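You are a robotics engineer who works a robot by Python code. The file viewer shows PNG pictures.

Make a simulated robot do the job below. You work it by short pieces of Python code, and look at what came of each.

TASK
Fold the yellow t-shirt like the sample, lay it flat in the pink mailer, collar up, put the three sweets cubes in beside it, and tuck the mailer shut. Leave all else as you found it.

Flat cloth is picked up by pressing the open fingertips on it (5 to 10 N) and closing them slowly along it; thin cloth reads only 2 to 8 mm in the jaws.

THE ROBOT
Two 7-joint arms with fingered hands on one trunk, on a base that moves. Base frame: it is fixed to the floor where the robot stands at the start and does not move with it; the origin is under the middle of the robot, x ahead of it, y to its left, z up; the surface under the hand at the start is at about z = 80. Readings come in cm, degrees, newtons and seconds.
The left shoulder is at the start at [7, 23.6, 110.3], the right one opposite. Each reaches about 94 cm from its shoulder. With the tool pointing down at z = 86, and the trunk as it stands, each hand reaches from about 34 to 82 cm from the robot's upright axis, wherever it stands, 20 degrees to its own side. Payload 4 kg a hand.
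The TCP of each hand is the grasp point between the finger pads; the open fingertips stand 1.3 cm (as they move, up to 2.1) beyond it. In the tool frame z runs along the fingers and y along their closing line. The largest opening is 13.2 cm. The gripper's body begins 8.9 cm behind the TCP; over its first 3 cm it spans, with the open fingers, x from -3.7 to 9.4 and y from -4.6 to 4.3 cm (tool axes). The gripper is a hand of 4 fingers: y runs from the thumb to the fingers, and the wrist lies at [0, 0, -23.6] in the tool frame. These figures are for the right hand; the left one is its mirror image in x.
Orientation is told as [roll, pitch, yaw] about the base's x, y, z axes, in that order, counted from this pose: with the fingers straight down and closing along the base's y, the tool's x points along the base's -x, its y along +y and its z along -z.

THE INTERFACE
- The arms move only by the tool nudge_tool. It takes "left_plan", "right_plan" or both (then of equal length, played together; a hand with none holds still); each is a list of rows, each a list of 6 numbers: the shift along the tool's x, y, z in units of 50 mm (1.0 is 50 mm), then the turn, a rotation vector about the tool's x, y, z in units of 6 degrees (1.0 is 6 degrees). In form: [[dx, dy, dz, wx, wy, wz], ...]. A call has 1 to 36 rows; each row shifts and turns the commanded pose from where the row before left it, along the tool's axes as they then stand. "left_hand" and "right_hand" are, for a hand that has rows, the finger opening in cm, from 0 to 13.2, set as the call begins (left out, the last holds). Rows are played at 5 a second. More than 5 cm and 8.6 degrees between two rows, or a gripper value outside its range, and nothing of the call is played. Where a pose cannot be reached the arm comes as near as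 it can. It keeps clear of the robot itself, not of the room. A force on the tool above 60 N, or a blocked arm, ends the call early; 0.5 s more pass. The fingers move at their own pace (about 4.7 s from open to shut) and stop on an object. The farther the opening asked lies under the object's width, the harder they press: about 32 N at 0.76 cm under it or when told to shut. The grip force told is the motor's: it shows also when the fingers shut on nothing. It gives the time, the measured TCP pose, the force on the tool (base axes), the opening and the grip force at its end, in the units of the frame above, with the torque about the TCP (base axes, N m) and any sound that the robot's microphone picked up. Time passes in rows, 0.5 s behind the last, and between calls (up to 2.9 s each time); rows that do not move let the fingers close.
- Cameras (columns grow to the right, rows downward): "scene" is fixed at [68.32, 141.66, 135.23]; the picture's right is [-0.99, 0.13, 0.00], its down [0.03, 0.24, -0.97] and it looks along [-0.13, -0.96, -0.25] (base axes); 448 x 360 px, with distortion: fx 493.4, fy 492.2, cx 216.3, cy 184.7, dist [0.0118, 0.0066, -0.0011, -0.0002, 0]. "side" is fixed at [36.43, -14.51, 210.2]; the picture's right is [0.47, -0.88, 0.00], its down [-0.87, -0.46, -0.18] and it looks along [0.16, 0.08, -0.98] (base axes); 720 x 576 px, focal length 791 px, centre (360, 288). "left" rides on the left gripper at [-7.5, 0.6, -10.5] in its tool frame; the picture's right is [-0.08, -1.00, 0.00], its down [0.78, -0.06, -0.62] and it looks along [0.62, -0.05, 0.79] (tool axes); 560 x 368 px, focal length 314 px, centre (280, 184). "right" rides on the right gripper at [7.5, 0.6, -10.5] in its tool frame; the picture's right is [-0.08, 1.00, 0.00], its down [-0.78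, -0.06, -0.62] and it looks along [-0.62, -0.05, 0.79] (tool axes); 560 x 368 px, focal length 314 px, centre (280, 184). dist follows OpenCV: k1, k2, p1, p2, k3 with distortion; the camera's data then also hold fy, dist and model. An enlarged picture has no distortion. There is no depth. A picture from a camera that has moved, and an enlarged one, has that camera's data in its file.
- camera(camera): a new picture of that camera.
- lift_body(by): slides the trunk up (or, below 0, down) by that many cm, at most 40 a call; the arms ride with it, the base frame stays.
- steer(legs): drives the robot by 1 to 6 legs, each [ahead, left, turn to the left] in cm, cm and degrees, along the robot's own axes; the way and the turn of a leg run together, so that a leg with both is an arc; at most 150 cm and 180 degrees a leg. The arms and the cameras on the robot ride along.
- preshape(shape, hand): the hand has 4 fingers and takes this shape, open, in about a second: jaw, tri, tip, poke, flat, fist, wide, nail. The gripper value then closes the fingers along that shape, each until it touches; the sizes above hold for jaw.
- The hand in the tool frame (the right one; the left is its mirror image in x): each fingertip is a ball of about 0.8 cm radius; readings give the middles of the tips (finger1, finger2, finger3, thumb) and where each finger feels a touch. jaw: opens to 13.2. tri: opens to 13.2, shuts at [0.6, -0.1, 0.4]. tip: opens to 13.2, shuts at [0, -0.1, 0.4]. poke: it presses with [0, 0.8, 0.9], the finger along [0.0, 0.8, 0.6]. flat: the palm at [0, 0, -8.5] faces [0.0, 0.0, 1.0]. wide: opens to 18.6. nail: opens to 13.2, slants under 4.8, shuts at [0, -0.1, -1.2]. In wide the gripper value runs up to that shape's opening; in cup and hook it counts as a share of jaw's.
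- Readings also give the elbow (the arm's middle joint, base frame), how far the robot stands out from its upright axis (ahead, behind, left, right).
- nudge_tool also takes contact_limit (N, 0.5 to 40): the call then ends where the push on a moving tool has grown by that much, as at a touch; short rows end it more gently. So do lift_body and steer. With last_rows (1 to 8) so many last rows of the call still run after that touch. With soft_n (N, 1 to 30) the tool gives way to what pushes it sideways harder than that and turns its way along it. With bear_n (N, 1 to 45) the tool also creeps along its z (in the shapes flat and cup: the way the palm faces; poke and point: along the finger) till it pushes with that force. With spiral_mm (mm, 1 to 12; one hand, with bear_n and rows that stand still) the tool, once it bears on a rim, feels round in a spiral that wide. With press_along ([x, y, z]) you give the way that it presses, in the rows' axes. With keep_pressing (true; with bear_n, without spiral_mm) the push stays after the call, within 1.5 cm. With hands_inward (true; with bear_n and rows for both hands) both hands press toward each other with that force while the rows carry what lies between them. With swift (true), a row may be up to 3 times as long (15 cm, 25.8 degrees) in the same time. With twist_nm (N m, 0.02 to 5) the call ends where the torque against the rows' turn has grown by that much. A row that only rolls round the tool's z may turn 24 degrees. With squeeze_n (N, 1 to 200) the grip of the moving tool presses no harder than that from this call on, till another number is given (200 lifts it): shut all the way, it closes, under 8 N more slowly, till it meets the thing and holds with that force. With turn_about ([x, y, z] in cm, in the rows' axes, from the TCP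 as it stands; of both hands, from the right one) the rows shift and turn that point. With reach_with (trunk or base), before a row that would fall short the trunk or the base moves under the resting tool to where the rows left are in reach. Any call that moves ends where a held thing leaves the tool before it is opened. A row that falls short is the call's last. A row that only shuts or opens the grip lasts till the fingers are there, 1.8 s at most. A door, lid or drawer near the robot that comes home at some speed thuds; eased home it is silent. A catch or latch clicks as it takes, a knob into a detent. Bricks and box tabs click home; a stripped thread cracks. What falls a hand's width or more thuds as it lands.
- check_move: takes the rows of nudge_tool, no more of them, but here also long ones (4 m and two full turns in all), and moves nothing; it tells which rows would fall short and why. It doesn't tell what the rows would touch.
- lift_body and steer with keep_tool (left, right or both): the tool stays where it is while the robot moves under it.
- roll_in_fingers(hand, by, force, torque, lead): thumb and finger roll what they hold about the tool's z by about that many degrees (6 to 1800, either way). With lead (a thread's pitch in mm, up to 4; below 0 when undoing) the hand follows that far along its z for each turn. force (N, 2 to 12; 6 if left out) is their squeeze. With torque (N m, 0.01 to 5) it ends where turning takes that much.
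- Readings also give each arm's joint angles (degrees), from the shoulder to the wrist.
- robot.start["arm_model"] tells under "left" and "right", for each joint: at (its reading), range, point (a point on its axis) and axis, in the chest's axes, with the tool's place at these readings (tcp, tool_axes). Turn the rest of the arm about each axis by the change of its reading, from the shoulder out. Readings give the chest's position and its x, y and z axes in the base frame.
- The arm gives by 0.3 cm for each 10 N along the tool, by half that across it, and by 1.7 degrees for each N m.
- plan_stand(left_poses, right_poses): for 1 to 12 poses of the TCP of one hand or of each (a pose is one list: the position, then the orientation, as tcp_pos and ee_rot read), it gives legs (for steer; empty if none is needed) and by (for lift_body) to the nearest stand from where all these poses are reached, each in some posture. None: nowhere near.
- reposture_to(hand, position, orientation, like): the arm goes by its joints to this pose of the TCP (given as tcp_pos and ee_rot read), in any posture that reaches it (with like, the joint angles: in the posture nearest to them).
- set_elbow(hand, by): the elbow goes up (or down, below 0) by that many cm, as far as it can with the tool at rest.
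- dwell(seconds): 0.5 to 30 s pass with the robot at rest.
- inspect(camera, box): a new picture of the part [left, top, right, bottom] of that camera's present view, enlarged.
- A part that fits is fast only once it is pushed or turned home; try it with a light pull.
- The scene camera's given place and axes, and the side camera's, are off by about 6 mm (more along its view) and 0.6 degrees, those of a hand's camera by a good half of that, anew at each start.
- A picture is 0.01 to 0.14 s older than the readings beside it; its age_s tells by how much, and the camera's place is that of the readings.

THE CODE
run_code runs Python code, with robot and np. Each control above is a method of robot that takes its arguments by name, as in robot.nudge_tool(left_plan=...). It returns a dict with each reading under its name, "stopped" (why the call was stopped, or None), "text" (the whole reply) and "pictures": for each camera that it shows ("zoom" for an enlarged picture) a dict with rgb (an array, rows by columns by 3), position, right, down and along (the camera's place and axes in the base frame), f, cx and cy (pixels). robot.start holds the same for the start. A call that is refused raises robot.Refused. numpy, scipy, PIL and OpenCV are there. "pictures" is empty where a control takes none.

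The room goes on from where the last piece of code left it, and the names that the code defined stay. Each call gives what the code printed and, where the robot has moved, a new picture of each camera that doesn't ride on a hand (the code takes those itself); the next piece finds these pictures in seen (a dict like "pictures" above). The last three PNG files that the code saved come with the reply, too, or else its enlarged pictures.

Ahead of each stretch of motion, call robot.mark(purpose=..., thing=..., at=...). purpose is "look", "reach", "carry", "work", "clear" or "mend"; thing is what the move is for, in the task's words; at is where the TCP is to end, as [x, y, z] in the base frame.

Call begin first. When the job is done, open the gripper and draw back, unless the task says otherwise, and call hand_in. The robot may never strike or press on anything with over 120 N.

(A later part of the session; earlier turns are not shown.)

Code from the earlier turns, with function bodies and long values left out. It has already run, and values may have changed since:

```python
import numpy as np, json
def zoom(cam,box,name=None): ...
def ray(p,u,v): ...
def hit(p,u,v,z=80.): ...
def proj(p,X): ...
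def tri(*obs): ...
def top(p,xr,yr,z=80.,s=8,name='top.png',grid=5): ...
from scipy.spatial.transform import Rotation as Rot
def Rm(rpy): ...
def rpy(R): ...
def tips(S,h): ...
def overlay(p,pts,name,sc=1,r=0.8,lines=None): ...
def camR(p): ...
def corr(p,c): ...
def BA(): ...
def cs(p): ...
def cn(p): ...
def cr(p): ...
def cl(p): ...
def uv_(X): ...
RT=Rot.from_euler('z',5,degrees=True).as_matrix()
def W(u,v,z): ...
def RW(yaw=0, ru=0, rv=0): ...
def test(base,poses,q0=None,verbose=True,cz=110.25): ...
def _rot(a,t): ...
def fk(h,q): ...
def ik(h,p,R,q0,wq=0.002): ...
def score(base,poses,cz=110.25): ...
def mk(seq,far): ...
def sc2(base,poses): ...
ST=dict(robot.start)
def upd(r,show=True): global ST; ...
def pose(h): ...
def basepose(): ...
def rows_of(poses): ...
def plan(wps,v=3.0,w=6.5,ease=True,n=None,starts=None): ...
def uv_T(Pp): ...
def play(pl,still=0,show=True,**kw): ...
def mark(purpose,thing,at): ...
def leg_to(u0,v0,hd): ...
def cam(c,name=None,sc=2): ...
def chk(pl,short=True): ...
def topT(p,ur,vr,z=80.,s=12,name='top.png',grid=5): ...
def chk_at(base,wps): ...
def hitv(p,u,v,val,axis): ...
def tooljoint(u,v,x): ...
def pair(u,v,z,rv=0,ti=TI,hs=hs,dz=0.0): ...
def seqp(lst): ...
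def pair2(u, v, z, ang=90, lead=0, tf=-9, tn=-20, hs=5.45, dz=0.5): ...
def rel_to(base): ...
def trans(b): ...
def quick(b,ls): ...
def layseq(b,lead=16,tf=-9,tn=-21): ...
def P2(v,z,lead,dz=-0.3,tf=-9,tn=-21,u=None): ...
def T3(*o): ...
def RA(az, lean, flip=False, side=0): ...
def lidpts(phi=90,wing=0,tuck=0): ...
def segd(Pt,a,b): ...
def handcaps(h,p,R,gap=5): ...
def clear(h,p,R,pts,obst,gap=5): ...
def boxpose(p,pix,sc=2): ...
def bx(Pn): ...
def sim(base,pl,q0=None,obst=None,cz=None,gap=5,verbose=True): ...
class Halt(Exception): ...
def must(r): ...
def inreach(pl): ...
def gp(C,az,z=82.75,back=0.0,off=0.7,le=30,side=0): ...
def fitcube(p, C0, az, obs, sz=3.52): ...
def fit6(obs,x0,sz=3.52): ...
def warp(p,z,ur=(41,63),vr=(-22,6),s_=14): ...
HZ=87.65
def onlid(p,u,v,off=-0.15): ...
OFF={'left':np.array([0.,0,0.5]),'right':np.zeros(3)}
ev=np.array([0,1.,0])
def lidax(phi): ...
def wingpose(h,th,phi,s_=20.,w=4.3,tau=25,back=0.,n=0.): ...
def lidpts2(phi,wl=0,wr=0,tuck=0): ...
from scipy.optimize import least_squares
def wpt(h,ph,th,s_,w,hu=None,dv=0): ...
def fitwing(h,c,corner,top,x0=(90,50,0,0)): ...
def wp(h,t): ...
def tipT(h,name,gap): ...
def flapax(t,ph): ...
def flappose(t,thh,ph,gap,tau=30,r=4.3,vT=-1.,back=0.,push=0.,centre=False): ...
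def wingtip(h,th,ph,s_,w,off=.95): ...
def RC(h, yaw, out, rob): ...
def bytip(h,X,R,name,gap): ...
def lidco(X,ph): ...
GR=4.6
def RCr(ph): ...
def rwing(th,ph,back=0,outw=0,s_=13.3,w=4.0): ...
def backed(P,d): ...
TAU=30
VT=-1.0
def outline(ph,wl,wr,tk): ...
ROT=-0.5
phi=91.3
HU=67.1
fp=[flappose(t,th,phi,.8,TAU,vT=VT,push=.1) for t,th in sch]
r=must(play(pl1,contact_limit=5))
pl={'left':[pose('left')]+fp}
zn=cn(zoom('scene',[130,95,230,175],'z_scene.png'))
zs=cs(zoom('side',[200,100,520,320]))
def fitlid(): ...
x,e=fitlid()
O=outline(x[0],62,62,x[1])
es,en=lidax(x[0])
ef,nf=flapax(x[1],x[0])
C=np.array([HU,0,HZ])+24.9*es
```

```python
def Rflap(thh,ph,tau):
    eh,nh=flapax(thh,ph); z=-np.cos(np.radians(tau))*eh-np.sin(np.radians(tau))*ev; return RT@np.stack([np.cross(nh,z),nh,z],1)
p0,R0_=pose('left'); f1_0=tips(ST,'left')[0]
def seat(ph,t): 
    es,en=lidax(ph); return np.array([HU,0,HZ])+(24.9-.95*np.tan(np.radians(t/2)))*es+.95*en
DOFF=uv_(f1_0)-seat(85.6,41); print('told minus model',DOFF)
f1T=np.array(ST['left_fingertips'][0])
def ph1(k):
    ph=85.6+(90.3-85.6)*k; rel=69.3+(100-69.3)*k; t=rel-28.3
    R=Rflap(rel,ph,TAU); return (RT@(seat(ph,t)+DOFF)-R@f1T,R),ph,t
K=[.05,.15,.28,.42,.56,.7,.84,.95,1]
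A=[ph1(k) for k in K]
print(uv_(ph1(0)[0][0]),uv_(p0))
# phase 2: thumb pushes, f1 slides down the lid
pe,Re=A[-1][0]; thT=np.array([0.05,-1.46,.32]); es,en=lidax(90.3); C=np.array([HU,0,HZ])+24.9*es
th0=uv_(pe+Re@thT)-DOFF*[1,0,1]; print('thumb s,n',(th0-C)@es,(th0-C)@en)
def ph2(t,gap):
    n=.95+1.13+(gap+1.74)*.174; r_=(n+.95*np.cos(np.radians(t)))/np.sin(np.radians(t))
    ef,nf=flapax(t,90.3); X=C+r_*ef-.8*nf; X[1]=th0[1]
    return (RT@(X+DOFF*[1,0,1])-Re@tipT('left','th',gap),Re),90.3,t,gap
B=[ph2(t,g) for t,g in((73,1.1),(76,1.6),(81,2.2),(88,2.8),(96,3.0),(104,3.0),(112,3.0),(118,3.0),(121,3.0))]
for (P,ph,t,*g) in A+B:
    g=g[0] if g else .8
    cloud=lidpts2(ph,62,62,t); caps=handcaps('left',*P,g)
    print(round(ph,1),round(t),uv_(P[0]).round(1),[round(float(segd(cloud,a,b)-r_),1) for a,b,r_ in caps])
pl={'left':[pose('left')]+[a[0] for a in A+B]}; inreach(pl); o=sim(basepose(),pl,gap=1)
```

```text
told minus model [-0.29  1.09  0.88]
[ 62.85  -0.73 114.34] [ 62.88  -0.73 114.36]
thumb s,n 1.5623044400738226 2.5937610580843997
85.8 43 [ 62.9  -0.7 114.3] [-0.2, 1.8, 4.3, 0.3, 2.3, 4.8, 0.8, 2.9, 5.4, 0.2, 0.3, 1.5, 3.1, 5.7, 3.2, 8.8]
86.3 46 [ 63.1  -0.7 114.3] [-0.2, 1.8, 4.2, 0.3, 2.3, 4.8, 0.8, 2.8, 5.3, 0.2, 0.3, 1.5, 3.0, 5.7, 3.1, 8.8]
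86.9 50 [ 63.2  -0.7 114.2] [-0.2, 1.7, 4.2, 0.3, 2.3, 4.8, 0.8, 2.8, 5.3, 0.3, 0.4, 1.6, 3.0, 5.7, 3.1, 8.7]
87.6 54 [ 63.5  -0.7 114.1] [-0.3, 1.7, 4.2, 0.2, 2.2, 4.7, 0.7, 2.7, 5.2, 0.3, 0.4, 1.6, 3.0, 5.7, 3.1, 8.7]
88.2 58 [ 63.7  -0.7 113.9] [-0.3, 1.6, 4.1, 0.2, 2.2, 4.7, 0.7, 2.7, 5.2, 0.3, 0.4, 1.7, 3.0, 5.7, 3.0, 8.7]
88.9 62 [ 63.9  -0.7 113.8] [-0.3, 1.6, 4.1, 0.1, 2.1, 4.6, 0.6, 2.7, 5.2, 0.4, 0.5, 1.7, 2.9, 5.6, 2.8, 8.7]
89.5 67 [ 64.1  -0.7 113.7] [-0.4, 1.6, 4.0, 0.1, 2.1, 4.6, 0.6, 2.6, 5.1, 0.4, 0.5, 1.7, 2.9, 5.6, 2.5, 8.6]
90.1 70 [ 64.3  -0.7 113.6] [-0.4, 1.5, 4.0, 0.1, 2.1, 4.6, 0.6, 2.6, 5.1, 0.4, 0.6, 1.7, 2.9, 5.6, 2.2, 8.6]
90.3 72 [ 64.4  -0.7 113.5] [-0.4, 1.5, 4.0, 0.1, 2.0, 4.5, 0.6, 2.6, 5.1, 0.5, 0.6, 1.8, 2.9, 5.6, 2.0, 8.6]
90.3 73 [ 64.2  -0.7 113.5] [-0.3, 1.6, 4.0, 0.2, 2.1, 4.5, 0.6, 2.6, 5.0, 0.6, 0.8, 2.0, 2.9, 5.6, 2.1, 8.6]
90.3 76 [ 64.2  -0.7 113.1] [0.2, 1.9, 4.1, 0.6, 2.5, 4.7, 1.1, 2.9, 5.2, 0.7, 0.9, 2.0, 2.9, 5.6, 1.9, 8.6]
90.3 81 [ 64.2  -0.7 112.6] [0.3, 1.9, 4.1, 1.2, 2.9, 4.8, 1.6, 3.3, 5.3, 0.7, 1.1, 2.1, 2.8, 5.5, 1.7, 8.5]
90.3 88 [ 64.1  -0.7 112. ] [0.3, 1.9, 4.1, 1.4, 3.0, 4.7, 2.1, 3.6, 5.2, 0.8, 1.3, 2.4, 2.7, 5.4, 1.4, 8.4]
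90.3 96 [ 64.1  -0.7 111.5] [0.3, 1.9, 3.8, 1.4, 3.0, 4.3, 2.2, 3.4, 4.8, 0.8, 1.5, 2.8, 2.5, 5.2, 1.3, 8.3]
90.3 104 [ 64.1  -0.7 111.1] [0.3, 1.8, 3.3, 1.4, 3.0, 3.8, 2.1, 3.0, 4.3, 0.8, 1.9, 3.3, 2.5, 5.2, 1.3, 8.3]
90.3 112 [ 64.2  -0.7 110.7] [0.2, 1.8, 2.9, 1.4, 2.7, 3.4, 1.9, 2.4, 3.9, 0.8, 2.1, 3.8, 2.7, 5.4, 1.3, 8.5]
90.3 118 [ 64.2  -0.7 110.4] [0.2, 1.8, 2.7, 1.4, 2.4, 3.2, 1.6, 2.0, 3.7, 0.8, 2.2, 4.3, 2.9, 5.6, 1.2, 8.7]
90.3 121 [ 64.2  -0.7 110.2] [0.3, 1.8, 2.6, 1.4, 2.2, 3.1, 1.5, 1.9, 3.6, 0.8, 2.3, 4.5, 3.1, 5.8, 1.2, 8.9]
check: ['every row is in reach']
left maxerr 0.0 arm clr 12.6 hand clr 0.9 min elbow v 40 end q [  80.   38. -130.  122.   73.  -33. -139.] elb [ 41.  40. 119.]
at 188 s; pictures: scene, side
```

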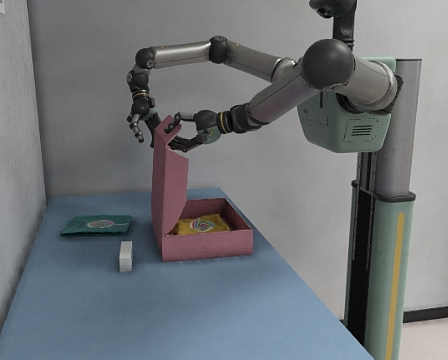

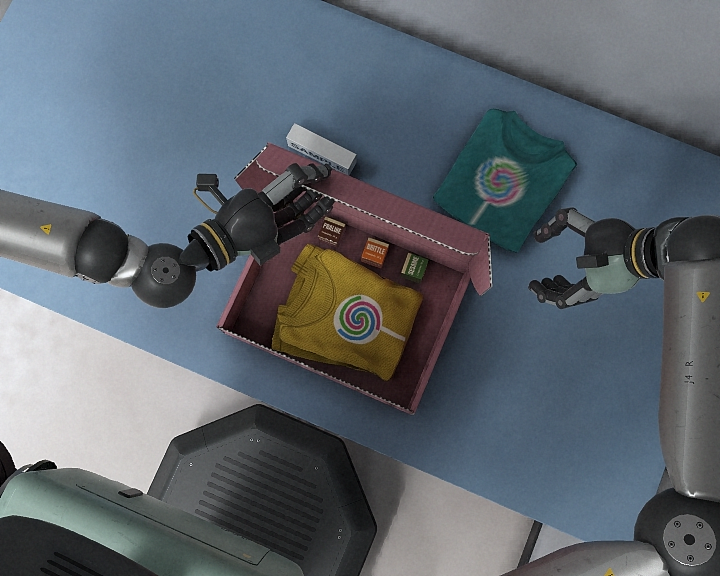

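```python
r=must(play({'left':[pose('left')]+[a[0] for a in A]},contact_limit=12))
cl_=cam('left','l.png')
zn=cn(zoom('scene',[130,95,230,175])); overlay(zn,[],'o_scene.png',sc=2.4,lines=outline(90.3,62,62,72))
for k in ('left_torque','left_fingertips'): print(k,ST[k])
```

```text
t 190.6 stopped: None
  left uvz [ 64.44  -0.72 113.54] rpyT [-98.2  -4.7  59.7] F [-1.6 -0.7  5.7] gap 1.05 grip 10.3 q [  80   43 -122  127   64  -34 -139] elb [ 39.  42. 120.]
  right uvz [ 66.51 -32.01 107.01] rpyT [-16.7 -29.4 130.5] F [0.4 0.2 0.5] gap 4.72 grip 0.1 q [ 118   43 -128   71  -66   56  -93] elb [ 38. -49. 137.]
   ['left_touch: [[-2.66, 0.82, 1.11], -, -, [0.16, -0.69, 0.06]]', "left joints allow a turn about the tool's z of: [30.0, -320.0]", 'stops so far: 2']
left_torque [-0.11, 0.1, 0.2]
left_fingertips [[-2.32, 1.04, 0.37], [-0.03, 0.81, 0.22], [2.29, 0.82, 0.29], [0.08, -1.46, 0.32]]
at 191 s; pictures: scene, side, l.png, o_scene.png
```

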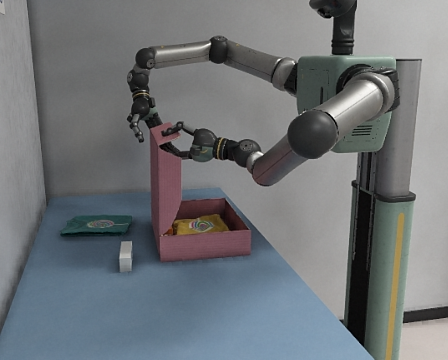

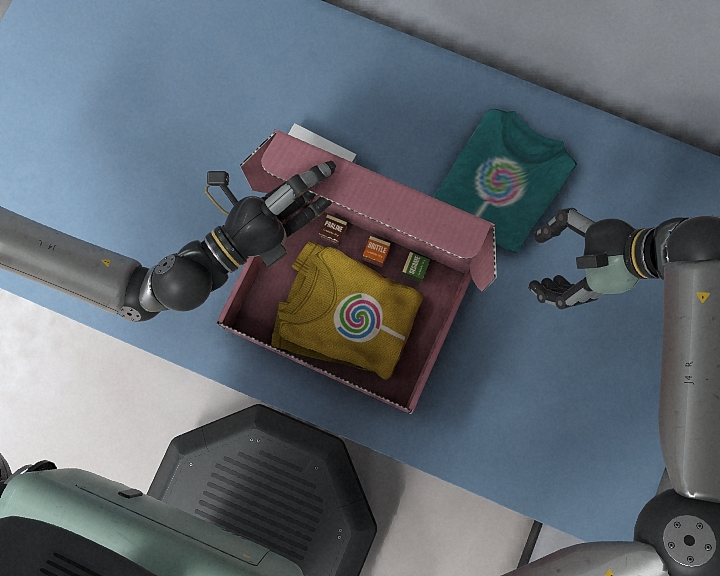

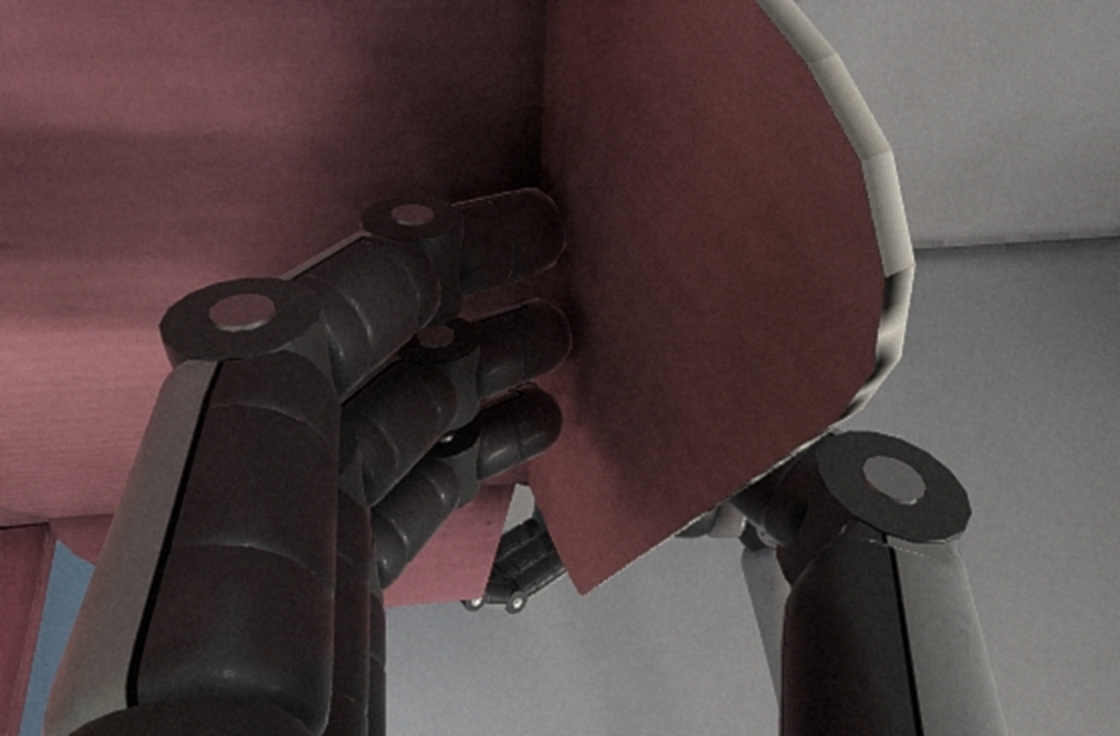

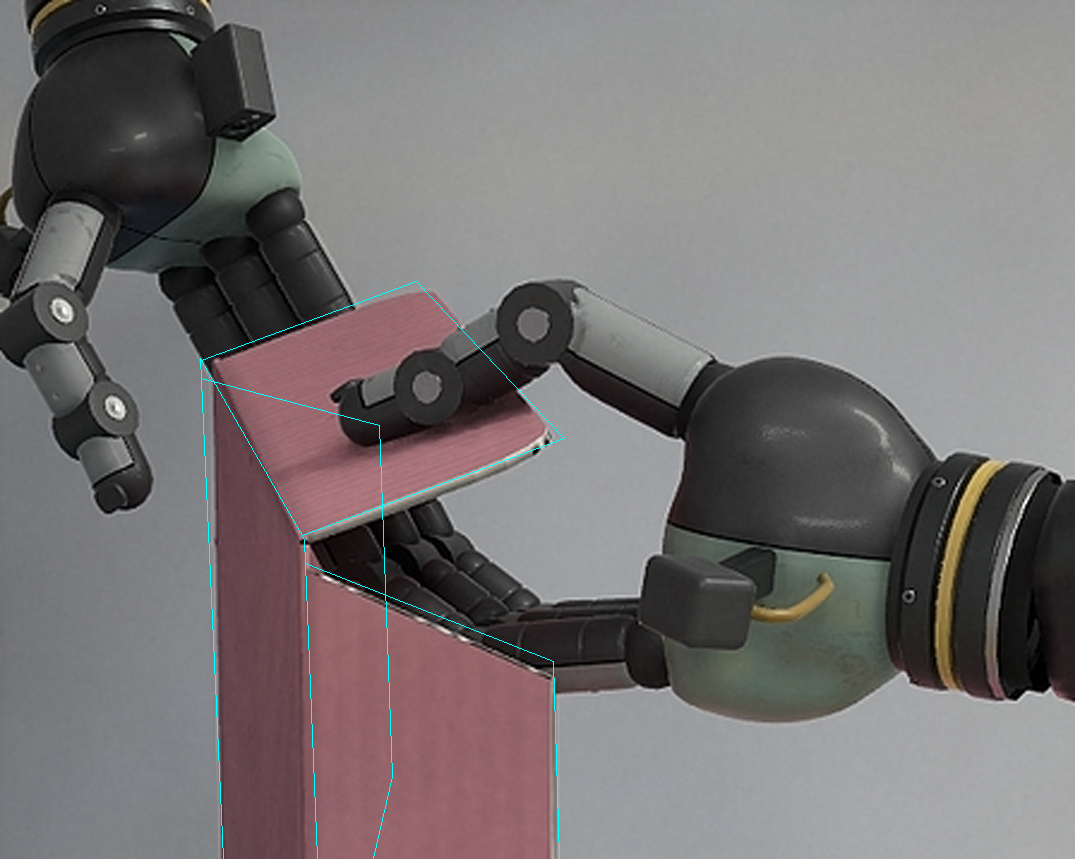

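```python
B=[ph2(t,g) for t,g in((73,1.1),(76,1.6),(81,2.2),(88,2.8),(96,3.0),(104,3.0),(112,3.0),(119,3.0),(124,3.0),(126,3.0))]
Bp=[(b[0][0]+RT@np.array([-.15*min(1,i/3),0,0]),b[0][1]) for i,b in enumerate(B)]
r=must(play({'left':[pose('left')]+Bp},left_hand=3.0,contact_limit=14))
cl_=cam('left','l.png')
zn=cn(zoom('scene',[130,95,230,175])); overlay(zn,[],'o_scene.png',sc=2.4,lines=outline(90.3,62,62,126))
for k in ('left_torque','left_fingertips'): print(k,ST[k])
```

```text
t 193.2 stopped: None
  left uvz [ 64.13  -0.7  110.18] rpyT [-98.7  -5.1  60.6] F [-1.5  0.8  9.7] gap 3.16 grip 6.8 q [  72   42 -120  124   67  -30 -143] elb [ 39.  41. 116.]
  right uvz [ 66.49 -32.01 107.01] rpyT [-16.7 -29.4 130.5] F [0.6 0.2 0.5] gap 4.72 grip 0.0 q [ 118   43 -128   71  -65   56  -93] elb [ 38. -49. 137.]
   ['left_touch: [[-2.74, 1.6, 1.25], -, -, [0.06, -2.23, 0.47]]', "left joints allow a turn about the tool's z of: [30.0, -320.0]", 'stops so far: 2']
left_torque [-0.03, -0.03, 0.02]
left_fingertips [[-2.32, 1.78, 0.41], [0.0, 1.54, 0.42], [2.3, 1.58, 0.33], [0.05, -2.94, 0.42]]
at 193 s; pictures: scene, side, l.png, o_scene.png
```

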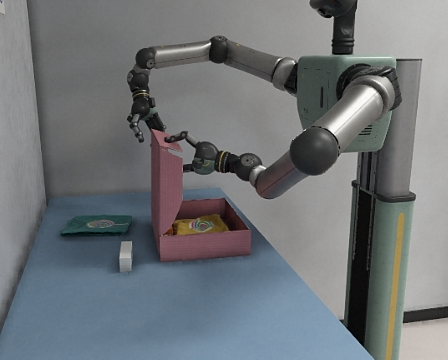

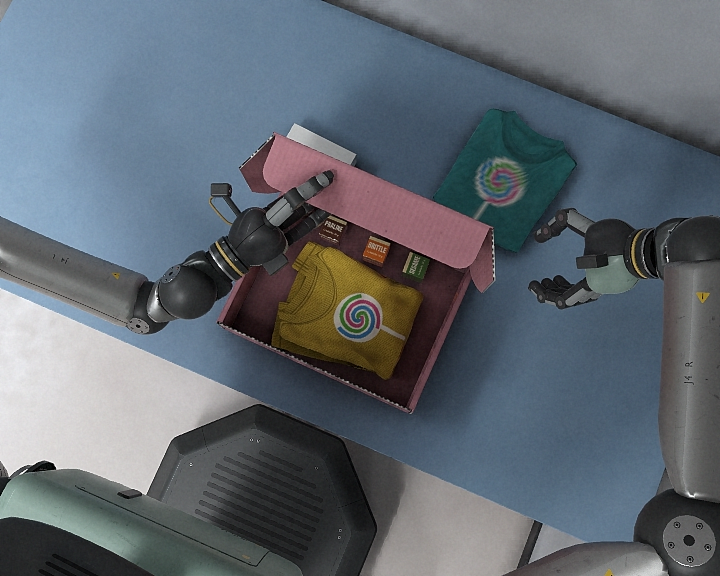

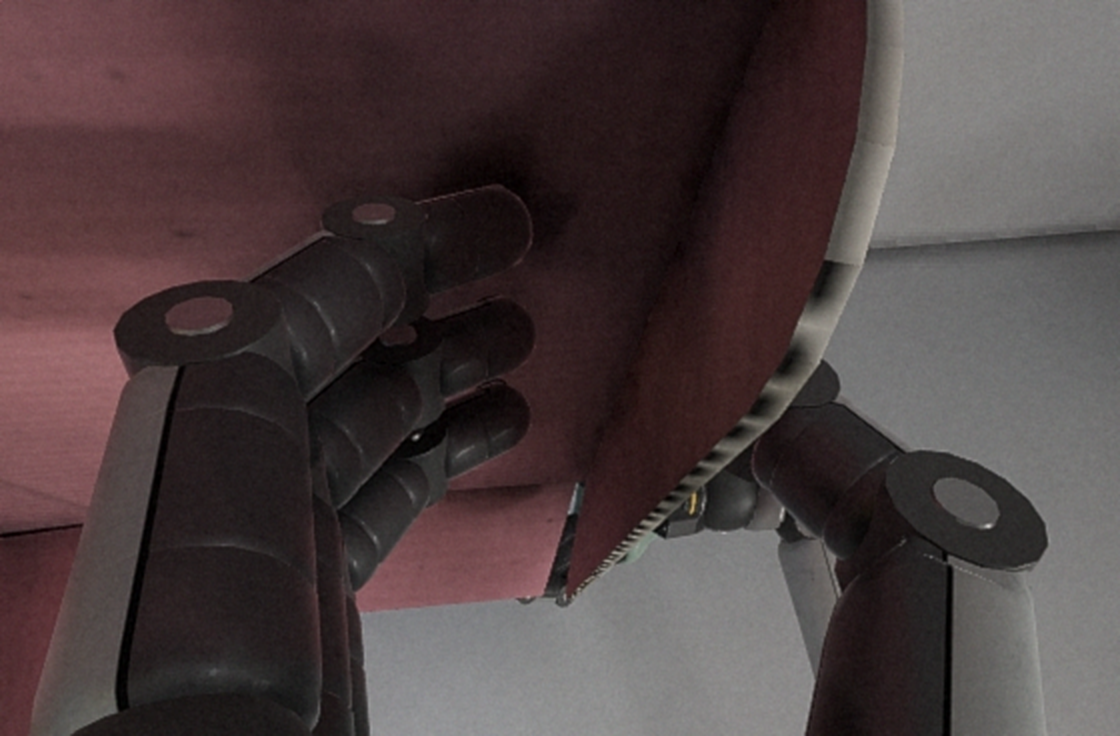

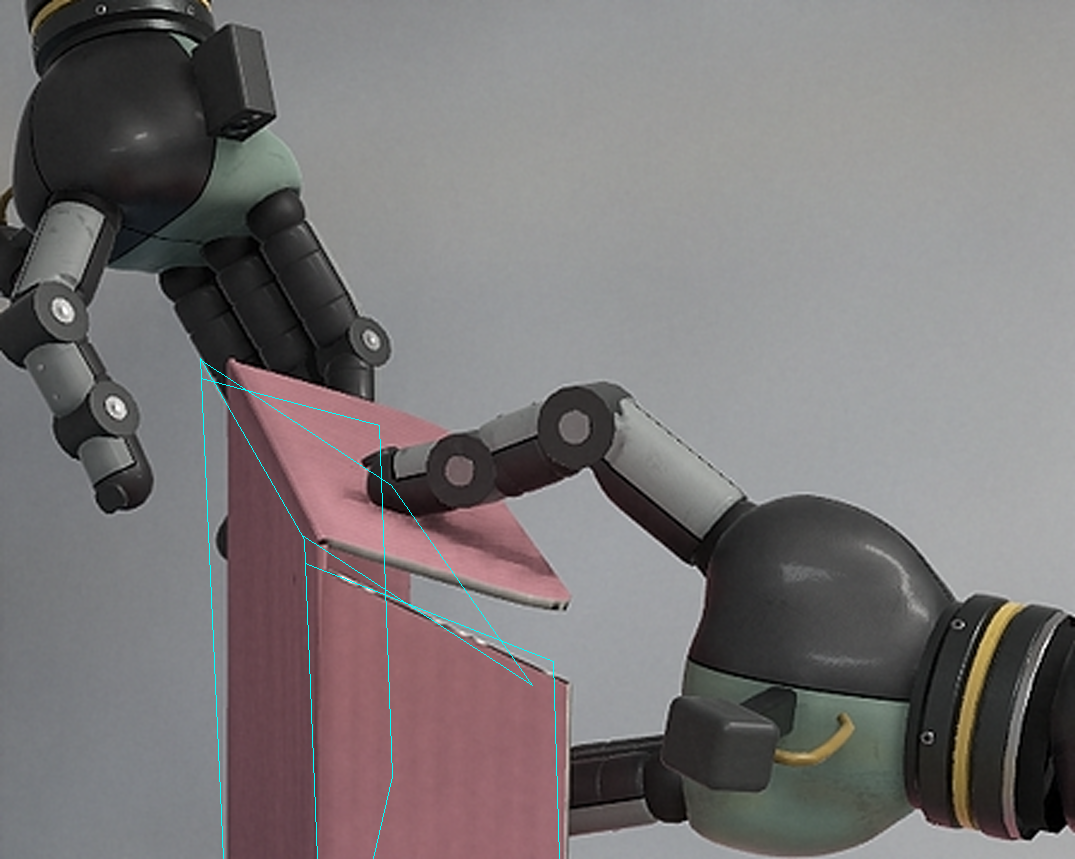

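```python
zs1=cs(zoom('side',[200,290,260,350],'z1.png')); zs2=cs(zoom('side',[380,375,440,425],'z2.png'))
zs=cs(zoom('side',[200,100,520,430]))
overlay(zs,[],'o_side.png',sc=1.6,lines=outline(88.5,62,62,104))
```

```text
at 193 s; pictures: z1.png, z2.png, o_side.png
```

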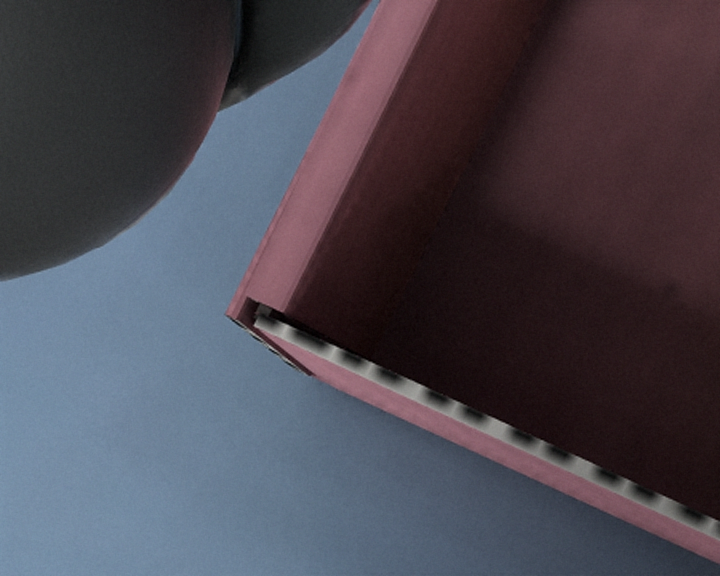

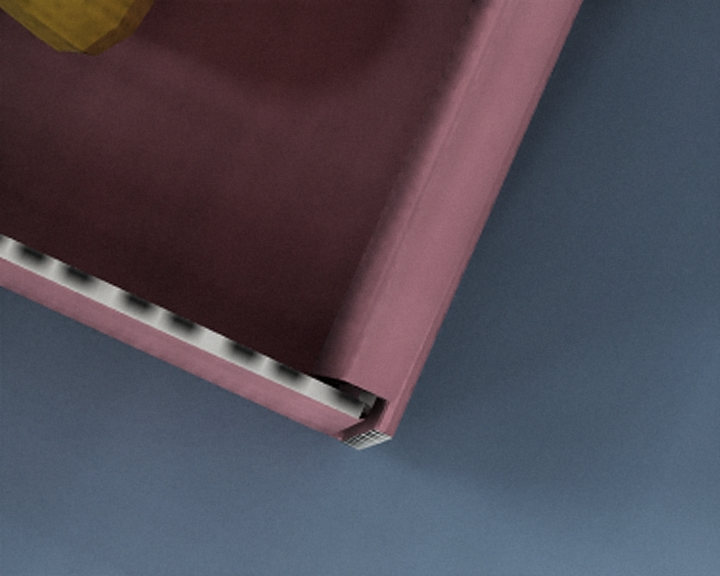

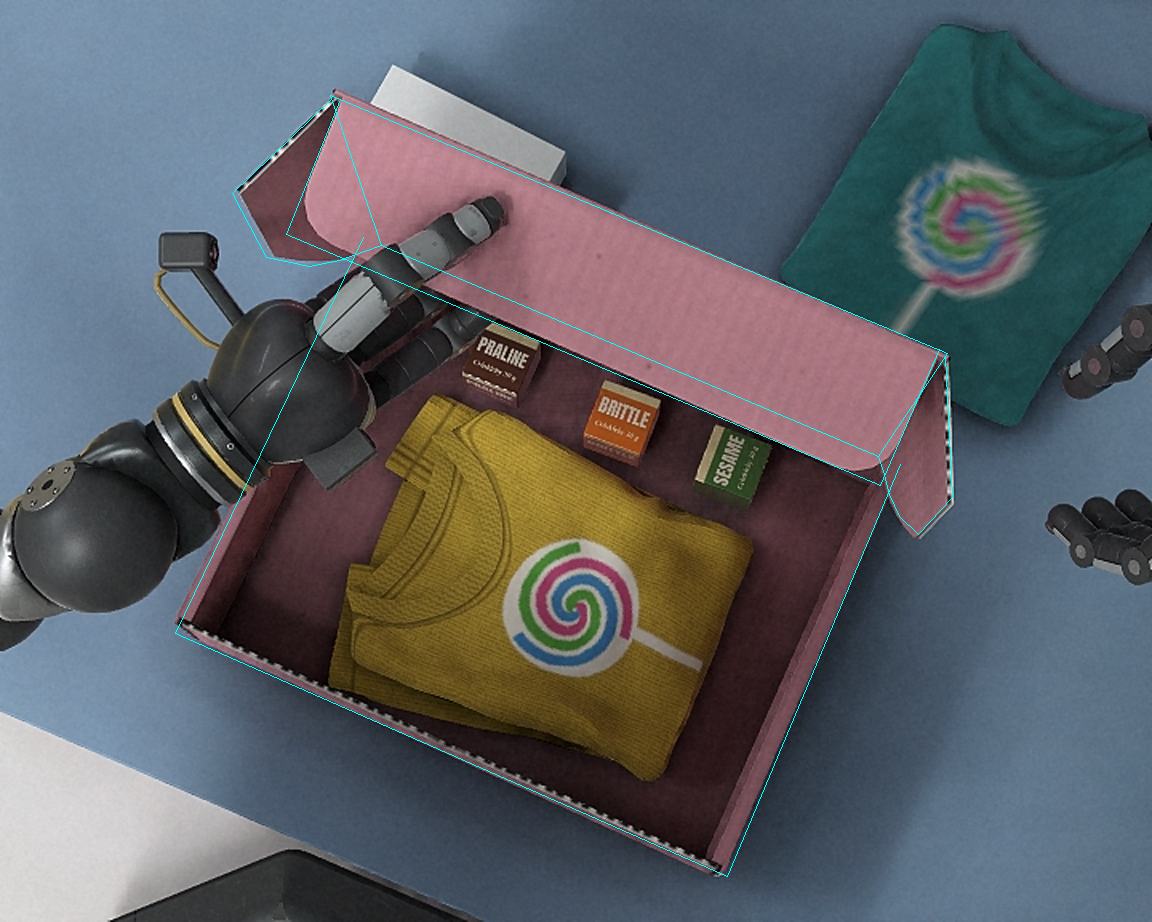

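```python
def setbox(FL,FR):
    global HU,ROT,DV
    d=FL[:2]-FR[:2]; ROT=-np.degrees(np.arctan2(d[0],d[1])); m=(FL[:2]+FR[:2])/2
    c=m+25.33*np.array([np.cos(np.radians(ROT)),np.sin(np.radians(ROT))]); HU=c[0]; DV=c[1]+7.675
    print('HU %.2f DV %.2f ROT %.2f width %.2f'%(HU,DV,ROT,np.linalg.norm(d)))
setbox(uv_(hit(zs1,227,317,87.62)),uv_(hit(zs2,390,437,87.62)))
def Rbox(): return Rot.from_euler('z',ROT,degrees=True).as_matrix()
def BX(X):
    c0=np.array([HU,-7.675,0]); return (np.asarray(X)-c0)@Rbox().T+c0+[0,DV,0]
def BXi(X):
    c0=np.array([HU,-7.675,0]); return (np.asarray(X)-c0-[0,DV,0])@Rbox()+c0
_outl=outline
def outline(ph,wl,wr,tk): return [l+RT@np.array([0,DV,0]) for l in _outl(ph,wl,wr,tk)]
def cloudB(ph,wl,wr,tk): return BX(lidpts2(ph,wl,wr,tk))
def bytipB(h,X,R,name,gap): R=Rbox()@R; return (RT@(BX(X)+OFF[h])-R@tipT(h,name,gap),R)
PH0=88.5
def RCr(ph):
    t=(PH0-ph)/(PH0-20); return RC('right',145,42-7*t,-9+26*t)
def rwing(th,ph,outw=0,s_=13.3,w=4.0,dz=0):
    X=wingtip('right',th,ph,s_,w)-outw*ev+[0,0,dz]; return bytipB('right',X,RCr(ph),'f3',GR)
GL=3.0
def RCl(ph):
    t=(PH0-ph)/(PH0-20); return RC('left',92,40-5*t,45-10*t)
def lwing(th,ph,outw=0,s_=15.5,w=4.0,dz=0):
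    X=wingtip('left',th,ph,s_,w)+outw*ev+[0,0,dz]; return bytipB('left',X,RCl(ph),'f3',GL)
for ph,th in((PH0,62),(PH0,105),(70,105),(50,105),(35,105),(27,102),(20,95)):
    cloud=cloudB(ph,th,th,60)
    for h,P,g in(('left',lwing(th,ph),GL),('right',rwing(th,ph),GR)):
        caps=handcaps(h,*P,g); print(h[0],ph,th,uv_(P[0]).round(1),[round(float(segd(cloud,a,b)-r_),1) for a,b,r_ in caps])
```

```text
HU 67.35 DV -0.08 ROT -1.37 width 33.80
l 88.5 62 [ 66.8  12.7 104.5] [4.2, 4.4, 5.6, 2.1, 2.3, 3.9, 0.1, 0.3, 2.7, 3.6, 4.4, 5.9, 5.4, 8.0, 10.2, 7.5]
r 88.5 62 [ 67.3 -25.5 101.4] [0.1, 1.6, 3.8, 1.7, 3.3, 5.4, 3.4, 5.0, 7.1, 1.9, 2.7, 4.2, 5.7, 8.0, 10.8, 6.5]
l 88.5 105 [ 65.7   9.9 104.5] [2.9, 4.7, 7.2, 1.5, 3.3, 5.8, 0.1, 1.9, 4.4, 0.6, 1.8, 3.6, 7.0, 9.0, 11.5, 7.4]
r 88.5 105 [ 66.3 -22.6 101.4] [0.1, 2.1, 4.6, 0.6, 2.6, 5.1, 1.1, 3.1, 5.6, 0.8, 1.5, 2.6, 3.1, 5.4, 7.8, 4.9]
l 70 105 [ 61.   10.  102.1] [3.1, 4.9, 7.2, 1.6, 3.3, 5.6, 0.0, 1.8, 4.0, 0.9, 2.1, 3.9, 5.9, 7.9, 10.8, 5.4]
r 70 105 [ 62.3 -22.5  99.8] [0.1, 1.9, 4.3, 0.7, 2.6, 4.9, 1.3, 3.2, 5.5, 1.1, 2.1, 3.8, 3.3, 5.7, 8.1, 4.3]
l 50 105 [57.1 10.1 98.1] [3.5, 5.0, 7.0, 1.8, 3.3, 5.3, -0.0, 1.5, 3.5, 0.9, 2.4, 4.8, 4.8, 7.2, 10.1, 5.4]
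r 50 105 [ 58.8 -22.4  96.7] [0.1, 1.8, 4.0, 0.8, 2.6, 4.7, 1.5, 3.3, 5.5, 0.9, 2.4, 4.7, 3.8, 6.4, 8.4, 4.5]
l 35 105 [55.2 10.2 94.4] [3.7, 5.0, 6.8, 1.8, 3.2, 5.0, -0.0, 1.3, 3.1, 0.7, 2.4, 5.1, 4.6, 6.9, 9.9, 5.4]
r 35 105 [ 57.1 -22.3  93.7] [0.1, 1.7, 3.8, 0.9, 2.5, 4.6, 1.7, 3.3, 5.4, 0.6, 2.3, 4.9, 4.3, 6.9, 8.6, 5.4]
l 27 102 [54.5 10.4 92.2] [3.8, 5.1, 6.8, 1.9, 3.1, 4.8, 0.0, 1.2, 2.9, 0.9, 2.5, 5.3, 5.0, 7.3, 10.1, 5.8]
r 27 102 [ 56.5 -22.5  92. ] [0.1, 1.7, 3.8, 1.0, 2.6, 4.7, 1.9, 3.6, 5.6, 0.4, 2.2, 4.9, 4.7, 7.4, 8.8, 6.0]
l 20 95 [54.3 11.  90.3] [3.9, 5.1, 6.7, 2.0, 3.1, 4.8, 0.0, 1.2, 2.9, 1.4, 2.8, 5.6, 5.7, 8.1, 10.6, 6.8]
r 20 95 [ 56.3 -23.   90.5] [0.1, 1.8, 4.0, 1.1, 2.8, 5.0, 2.2, 3.9, 6.1, 0.2, 2.0, 4.9, 5.2, 8.0, 9.2, 6.8]
at 193 s; pictures: none, as the robot has not moved
```

```python
pL,RL=pose('left'); dW=lambda u,v,z: RT@np.array([u,v,z])
push=[(pL+dW(0,0,-d),RL) for d in(.3,.7,1.0,1.1,1.1)]
P1=(pL+dW(-.3,0,2.6),RL)
P2=(pL+dW(-3.6,1.0,2.4),Rflap(92,90,30))
P3=(W(58.0,4.5,111.0),Rflap(80,90,32))
P4=(W(58.5,12.0,108.0),RC('left',92,36,60))
P5=lwing(62,PH0,outw=2.6)
pr=pose('right'); Rt=rwing(62,PH0,outw=2.2)
def mix(A_,B_,k):
    return (A_[0]*(1-k)+B_[0]*k, A_[1]@Rot.from_rotvec(k*Rot.from_matrix(A_[1].T@B_[1]).as_rotvec()).as_matrix())
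pl2=plan({'left':[P1,P2,P3,P4,P5],'right':[pr,pr,mix(pr,Rt,.2),mix(pr,Rt,.6),Rt]},v=2.0,w=5.5,starts={'left':push[-1]})
full={'left':[pose('left')]+push+pl2['left'][1:],'right':[pr]*6+pl2['right'][1:]}
print(len(full['left'])); inreach(full)
LID=cloudB(PH0,62,62,60); o=sim(basepose(),full,gap=3)
for h,g in(('left',3.0),('right',GR)):
    print(h,[clear(h,p,R,x[3],LID,g)[1] for (p,R),x in zip(full[h],o[h])])
print([x[0].round(0).tolist() for x in o['left'][::4]])
print([uv_(p).round(1).tolist() for p,R in full['left']])
```

```text
24
check: ['every row is in reach']
left maxerr 0.0 arm clr 12.8 hand clr -0.9 min elbow v 41 end q [ 107.   68. -122.  113.  -17.    7.  -63.] elb [ 28.  52. 129.]
right maxerr 0.0 arm clr 16.3 hand clr 1.8 min elbow v -49 end q [ 106.   43. -124.   69.  -52.   59. -101.] elb [ 39. -49. 132.]
left [0.1, 0.1, 0.1, 0.2, 0.2, 0.2, 0.2, -0.8, -0.6, -0.9, 0.0, 1.0, 2.0, 2.6, 2.6, 1.9, 1.6, 1.0, 0.9, 1.5, 1.6, 1.1, 1.9, 2.3]
right [5.0, 5.0, 5.0, 5.0, 5.0, 5.0, 5.0, 5.0, 5.0, 5.0, 5.0, 4.9, 4.6, 4.3, 4.0, 3.7, 3.4, 3.2, 2.9, 2.7, 2.4, 2.2, 2.1, 2.0]
[[72.0, 41.0, -119.0, 122.0, 66.0, -31.0, -142.0], [70.0, 41.0, -120.0, 121.0, 67.0, -29.0, -142.0], [74.0, 43.0, -118.0, 126.0, 65.0, -33.0, -142.0], [84.0, 59.0, -123.0, 142.0, 45.0, -42.0, -123.0], [105.0, 78.0, -124.0, 140.0, -3.0, -24.0, -80.0], [109.0, 76.0, -122.0, 126.0, -17.0, -4.0, -67.0]]
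[[64.1, -0.7, 110.2], [64.1, -0.7, 109.9], [64.1, -0.7, 109.5], [64.1, -0.7, 109.2], [64.1, -0.7, 109.1], [64.1, -0.7, 109.1], [64.1, -0.7, 110.1], [64.0, -0.7, 111.8], [63.8, -0.7, 112.8], [62.0, -0.3, 112.7], [60.2, 0.5, 112.5], [59.0, 1.9, 112.0], [58.1, 3.6, 111.4], [58.0, 5.3, 110.7], [58.1, 7.2, 110.0], [58.2, 9.1, 109.3], [58.3, 10.9, 108.6], [58.5, 12.1, 107.9], [59.2, 13.0, 107.3], [60.4, 13.8, 106.6], [62.1, 14.6, 105.9], [64.2, 15.1, 105.2], [66.0, 15.3, 104.7], [66.8, 15.3, 104.5]]
at 193 s; pictures: scene, side
```

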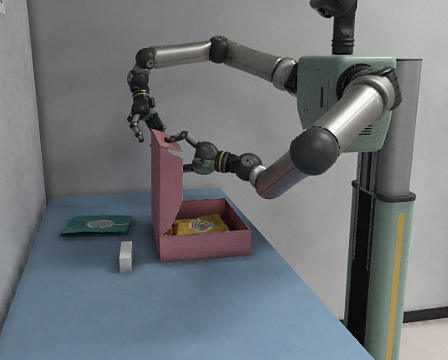

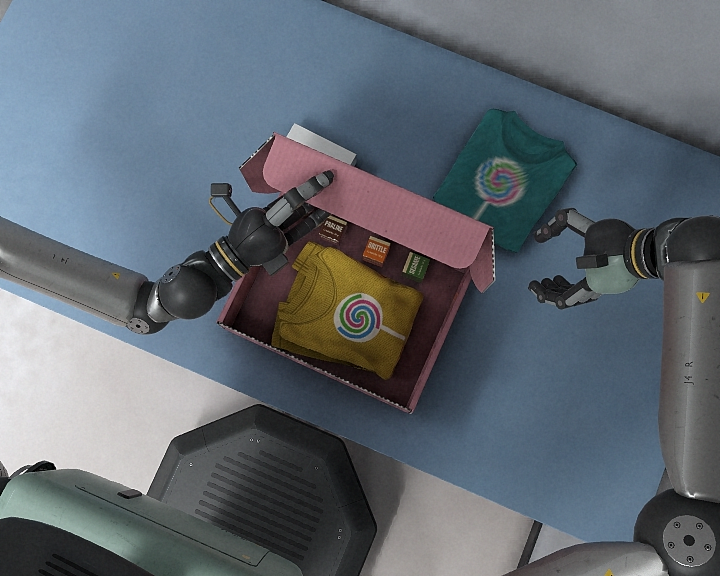

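```python
GL=5.5
def RCl(ph):
    t=(PH0-ph)/(PH0-20); return RC('left',88,42-6*t,42-7*t)
HU_=HU; HU=HU+.16   # crease as seen at v=-1
Q1=flappose(60,70,PH0,GL,32,vT=-.8,r=4.3,centre=True); Q1=(Q1[0]+dW(-.3,0,.3),Q1[1])
Q0=mix(push[-1],Q1,.45); Q0=(Q0[0]+dW(.1,0,0),Q0[1])
Q2=flappose(60,56,PH0,GL,38,vT=-.8,r=4.5,back=5.0,centre=True); Q2=(Q2[0]+dW(-.3,0,.3),Q2[1])
HU=HU_
Q3=(W(60.8,12.5,116.),RCl(PH0)); Q4=(W(63.8,16.6,110.),RCl(PH0)); Q5=lwing(62,PH0,outw=2.4)
pl2=plan({'left':[Q0,Q1,Q2,Q3,Q4,Q5],'right':[pr,pr,pr,mix(pr,Rt,.3),mix(pr,Rt,.65),Rt]},v=2.4,w=4.6,starts={'left':push[-1]})
full={'left':[pose('left')]+push+pl2['left'][1:],'right':[pr]*6+pl2['right'][1:]}
print(len(full['left'])); inreach(full)
LID=cloudB(PH0,62,62,60); o=sim(basepose(),full,gap=GL)
for h,g in(('left',GL),('right',GR)):
    print(h,[clear(h,p,R,x[3],LID,g)[1] for (p,R),x in zip(full[h],o[h])])
print([x[0].round(0).tolist() for x in o['left'][::3]])
print([uv_(p).round(1).tolist() for p,R in full['left']])
for ph,th in((PH0,62),(PH0,105),(70,105),(50,105),(35,105),(27,102),(20,95)):
    cloud=cloudB(ph,th,th,60); P=lwing(th,ph)
    caps=handcaps('left',*P,GL); print(ph,th,uv_(P[0]).round(1),[round(float(segd(cloud,a,b)-r_),1) for a,b,r_ in caps])
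```

```text
28
check: ['every row is in reach']
left maxerr 0.0 arm clr 12.8 hand clr -0.8 min elbow v 41 end q [ 104.   67. -115.  109.  -20.   12.  -58.] elb [ 29.  51. 129.]
right maxerr 0.0 arm clr 16.3 hand clr 2.1 min elbow v -49 end q [ 106.   43. -124.   69.  -52.   59. -101.] elb [ 39. -49. 132.]
left [-0.5, -0.3, -0.0, -0.0, -0.1, -0.1, 0.1, -0.5, -0.8, 0.3, 1.4, 2.4, 2.1, 1.8, 1.8, 2.1, 2.4, 2.6, 3.0, 3.5, 3.8, 3.9, 3.3, 2.8, 2.5, 2.3, 2.3, 2.2]
right [5.0, 5.0, 5.0, 5.0, 5.0, 5.0, 5.0, 5.0, 5.0, 5.0, 5.0, 5.0, 5.0, 5.0, 5.0, 5.0, 5.0, 4.9, 4.6, 4.4, 4.1, 3.8, 3.5, 3.2, 2.8, 2.4, 2.1, 2.0]
[[72.0, 41.0, -119.0, 122.0, 66.0, -31.0, -142.0], [71.0, 41.0, -120.0, 121.0, 67.0, -29.0, -142.0], [72.0, 42.0, -120.0, 123.0, 65.0, -31.0, -141.0], [83.0, 48.0, -117.0, 132.0, 44.0, -45.0, -120.0], [102.0, 52.0, -111.0, 136.0, -6.0, -48.0, -67.0], [115.0, 59.0, -108.0, 139.0, -28.0, -28.0, -43.0], [118.0, 69.0, -107.0, 132.0, -33.0, -2.0, -40.0], [117.0, 75.0, -110.0, 124.0, -34.0, 10.0, -47.0], [109.0, 73.0, -114.0, 116.0, -27.0, 11.0, -56.0], [104.0, 67.0, -115.0, 109.0, -20.0, 12.0, -58.0]]
[[64.1, -0.7, 110.2], [64.1, -0.7, 109.9], [64.1, -0.7, 109.5], [64.1, -0.7, 109.2], [64.1, -0.7, 109.1], [64.1, -0.7, 109.1], [64.1, -0.7, 109.4], [63.9, -0.7, 110.2], [63.6, -0.7, 111.2], [63.4, -0.6, 112.2], [63.1, -0.6, 113.2], [62.9, -0.6, 114.3], [62.5, -0.6, 115.2], [61.7, -0.3, 116.1], [60.4, 0.5, 117.0], [59.2, 1.8, 117.6], [59.0, 3.1, 117.7], [59.2, 5.3, 117.5], [59.7, 8.0, 117.1], [60.2, 10.6, 116.6], [60.8, 12.6, 116.0], [61.5, 14.2, 114.7], [62.4, 15.7, 112.7], [63.5, 16.5, 110.6], [64.7, 16.5, 108.7], [66.1, 16.2, 106.9], [67.2, 15.6, 105.6], [67.8, 15.2, 104.9]]
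88.5 62 [ 67.8  12.8 104.9] [4.0, 4.3, 5.6, 2.0, 2.4, 3.9, 0.1, 0.4, 2.4, 4.8, 5.6, 7.2, 5.8, 8.4, 10.6, 7.8]
88.5 105 [ 66.7  10.  104.9] [2.9, 4.6, 7.0, 1.4, 3.2, 5.6, 0.1, 1.8, 4.2, 2.1, 2.7, 4.3, 6.9, 9.0, 11.5, 6.9]
70 105 [ 62.   10.1 102.6] [3.2, 4.8, 7.0, 1.6, 3.2, 5.4, 0.0, 1.7, 3.8, 2.8, 3.6, 5.2, 5.9, 8.3, 10.8, 5.9]
50 105 [58.1 10.3 98.6] [3.5, 4.9, 6.8, 1.8, 3.2, 5.1, -0.0, 1.4, 3.3, 2.8, 4.1, 6.2, 5.1, 7.4, 10.3, 6.0]
35 105 [56.1 10.3 94.9] [3.7, 5.0, 6.6, 1.8, 3.1, 4.7, -0.0, 1.2, 2.8, 2.3, 3.9, 6.4, 5.2, 7.5, 10.1, 6.0]
27 102 [55.5 10.6 92.7] [3.9, 5.0, 6.6, 1.9, 3.1, 4.6, 0.0, 1.1, 2.7, 2.0, 3.8, 6.5, 5.6, 8.0, 10.4, 6.6]
20 95 [55.3 11.1 90.8] [3.9, 5.0, 6.6, 1.9, 3.1, 4.7, 0.0, 1.2, 2.8, 2.1, 3.9, 6.6, 6.3, 8.7, 10.9, 7.7]
at 193 s; pictures: scene, side
```

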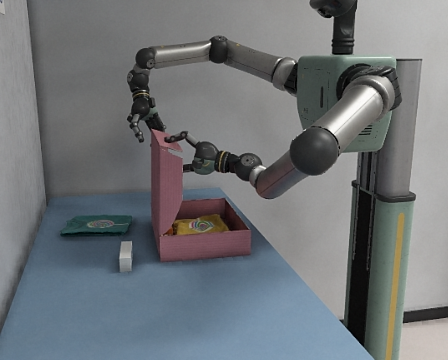

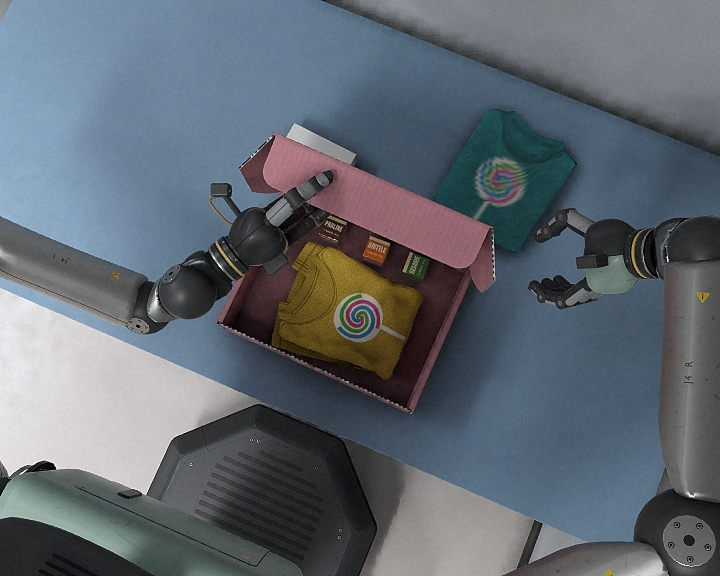

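```python
r=must(play({'left':[pose('left')]+push[:4]},contact_limit=14))
zn=cn(zoom('scene',[130,95,230,175],'z_a.png'))
mark('clear','front tuck flap of the pink mailer',Q2[0])
plq=plan({'left':[Q0,Q1]},v=2.4,w=4.6)
r=must(play(plq,left_hand=GL))
cl_=cam('left','l.png')
zn=cn(zoom('scene',[130,95,230,175])); overlay(zn,[],'o_scene.png',sc=2.4,lines=outline(PH0,62,62,60))
```

```text
t 194.5 stopped: None
  left uvz [ 64.1   -0.68 109.2 ] rpyT [-98.8  -5.1  60.6] F [-1.9  0.9 12.2] gap 3.28 grip 4.7 q [  70   42 -120  122   67  -29 -143] elb [ 39.  41. 116.]
  right uvz [ 66.46 -32.02 107.02] rpyT [-16.7 -29.4 130.5] F [0.7 0.1 0.1] gap 4.72 grip 0.0 q [ 118   43 -128   71  -65   56  -93] elb [ 38. -49. 137.]
   ['left_touch: [[-2.79, 1.38, 1.23], -, -, [-0.03, -2.5, 0.62]]', "left joints allow a turn about the tool's z of: [30.0, -320.0]", 'stops so far: 2']
t 197.2 stopped: None
  left uvz [ 62.46  -0.69 114.78] rpyT [-73.8   9.7  59.3] F [0.3 0.2 0.6] gap 5.46 grip 0.1 q [ 105   52 -112  137   -8  -48  -64] elb [ 36.  46. 131.]
  right uvz [ 66.54 -32.   106.99] rpyT [-16.7 -29.4 130.5] F [ 0.5  0.1 -0.1] gap 4.72 grip 0.0 q [ 118   44 -128   71  -66   56  -93] elb [ 38. -49. 137.]
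   ["left joints allow a turn about the tool's z of: [120.0, -240.0]", 'stops so far: 2']
at 197 s; pictures: scene, side, z_a.png, l.png, o_scene.png
```

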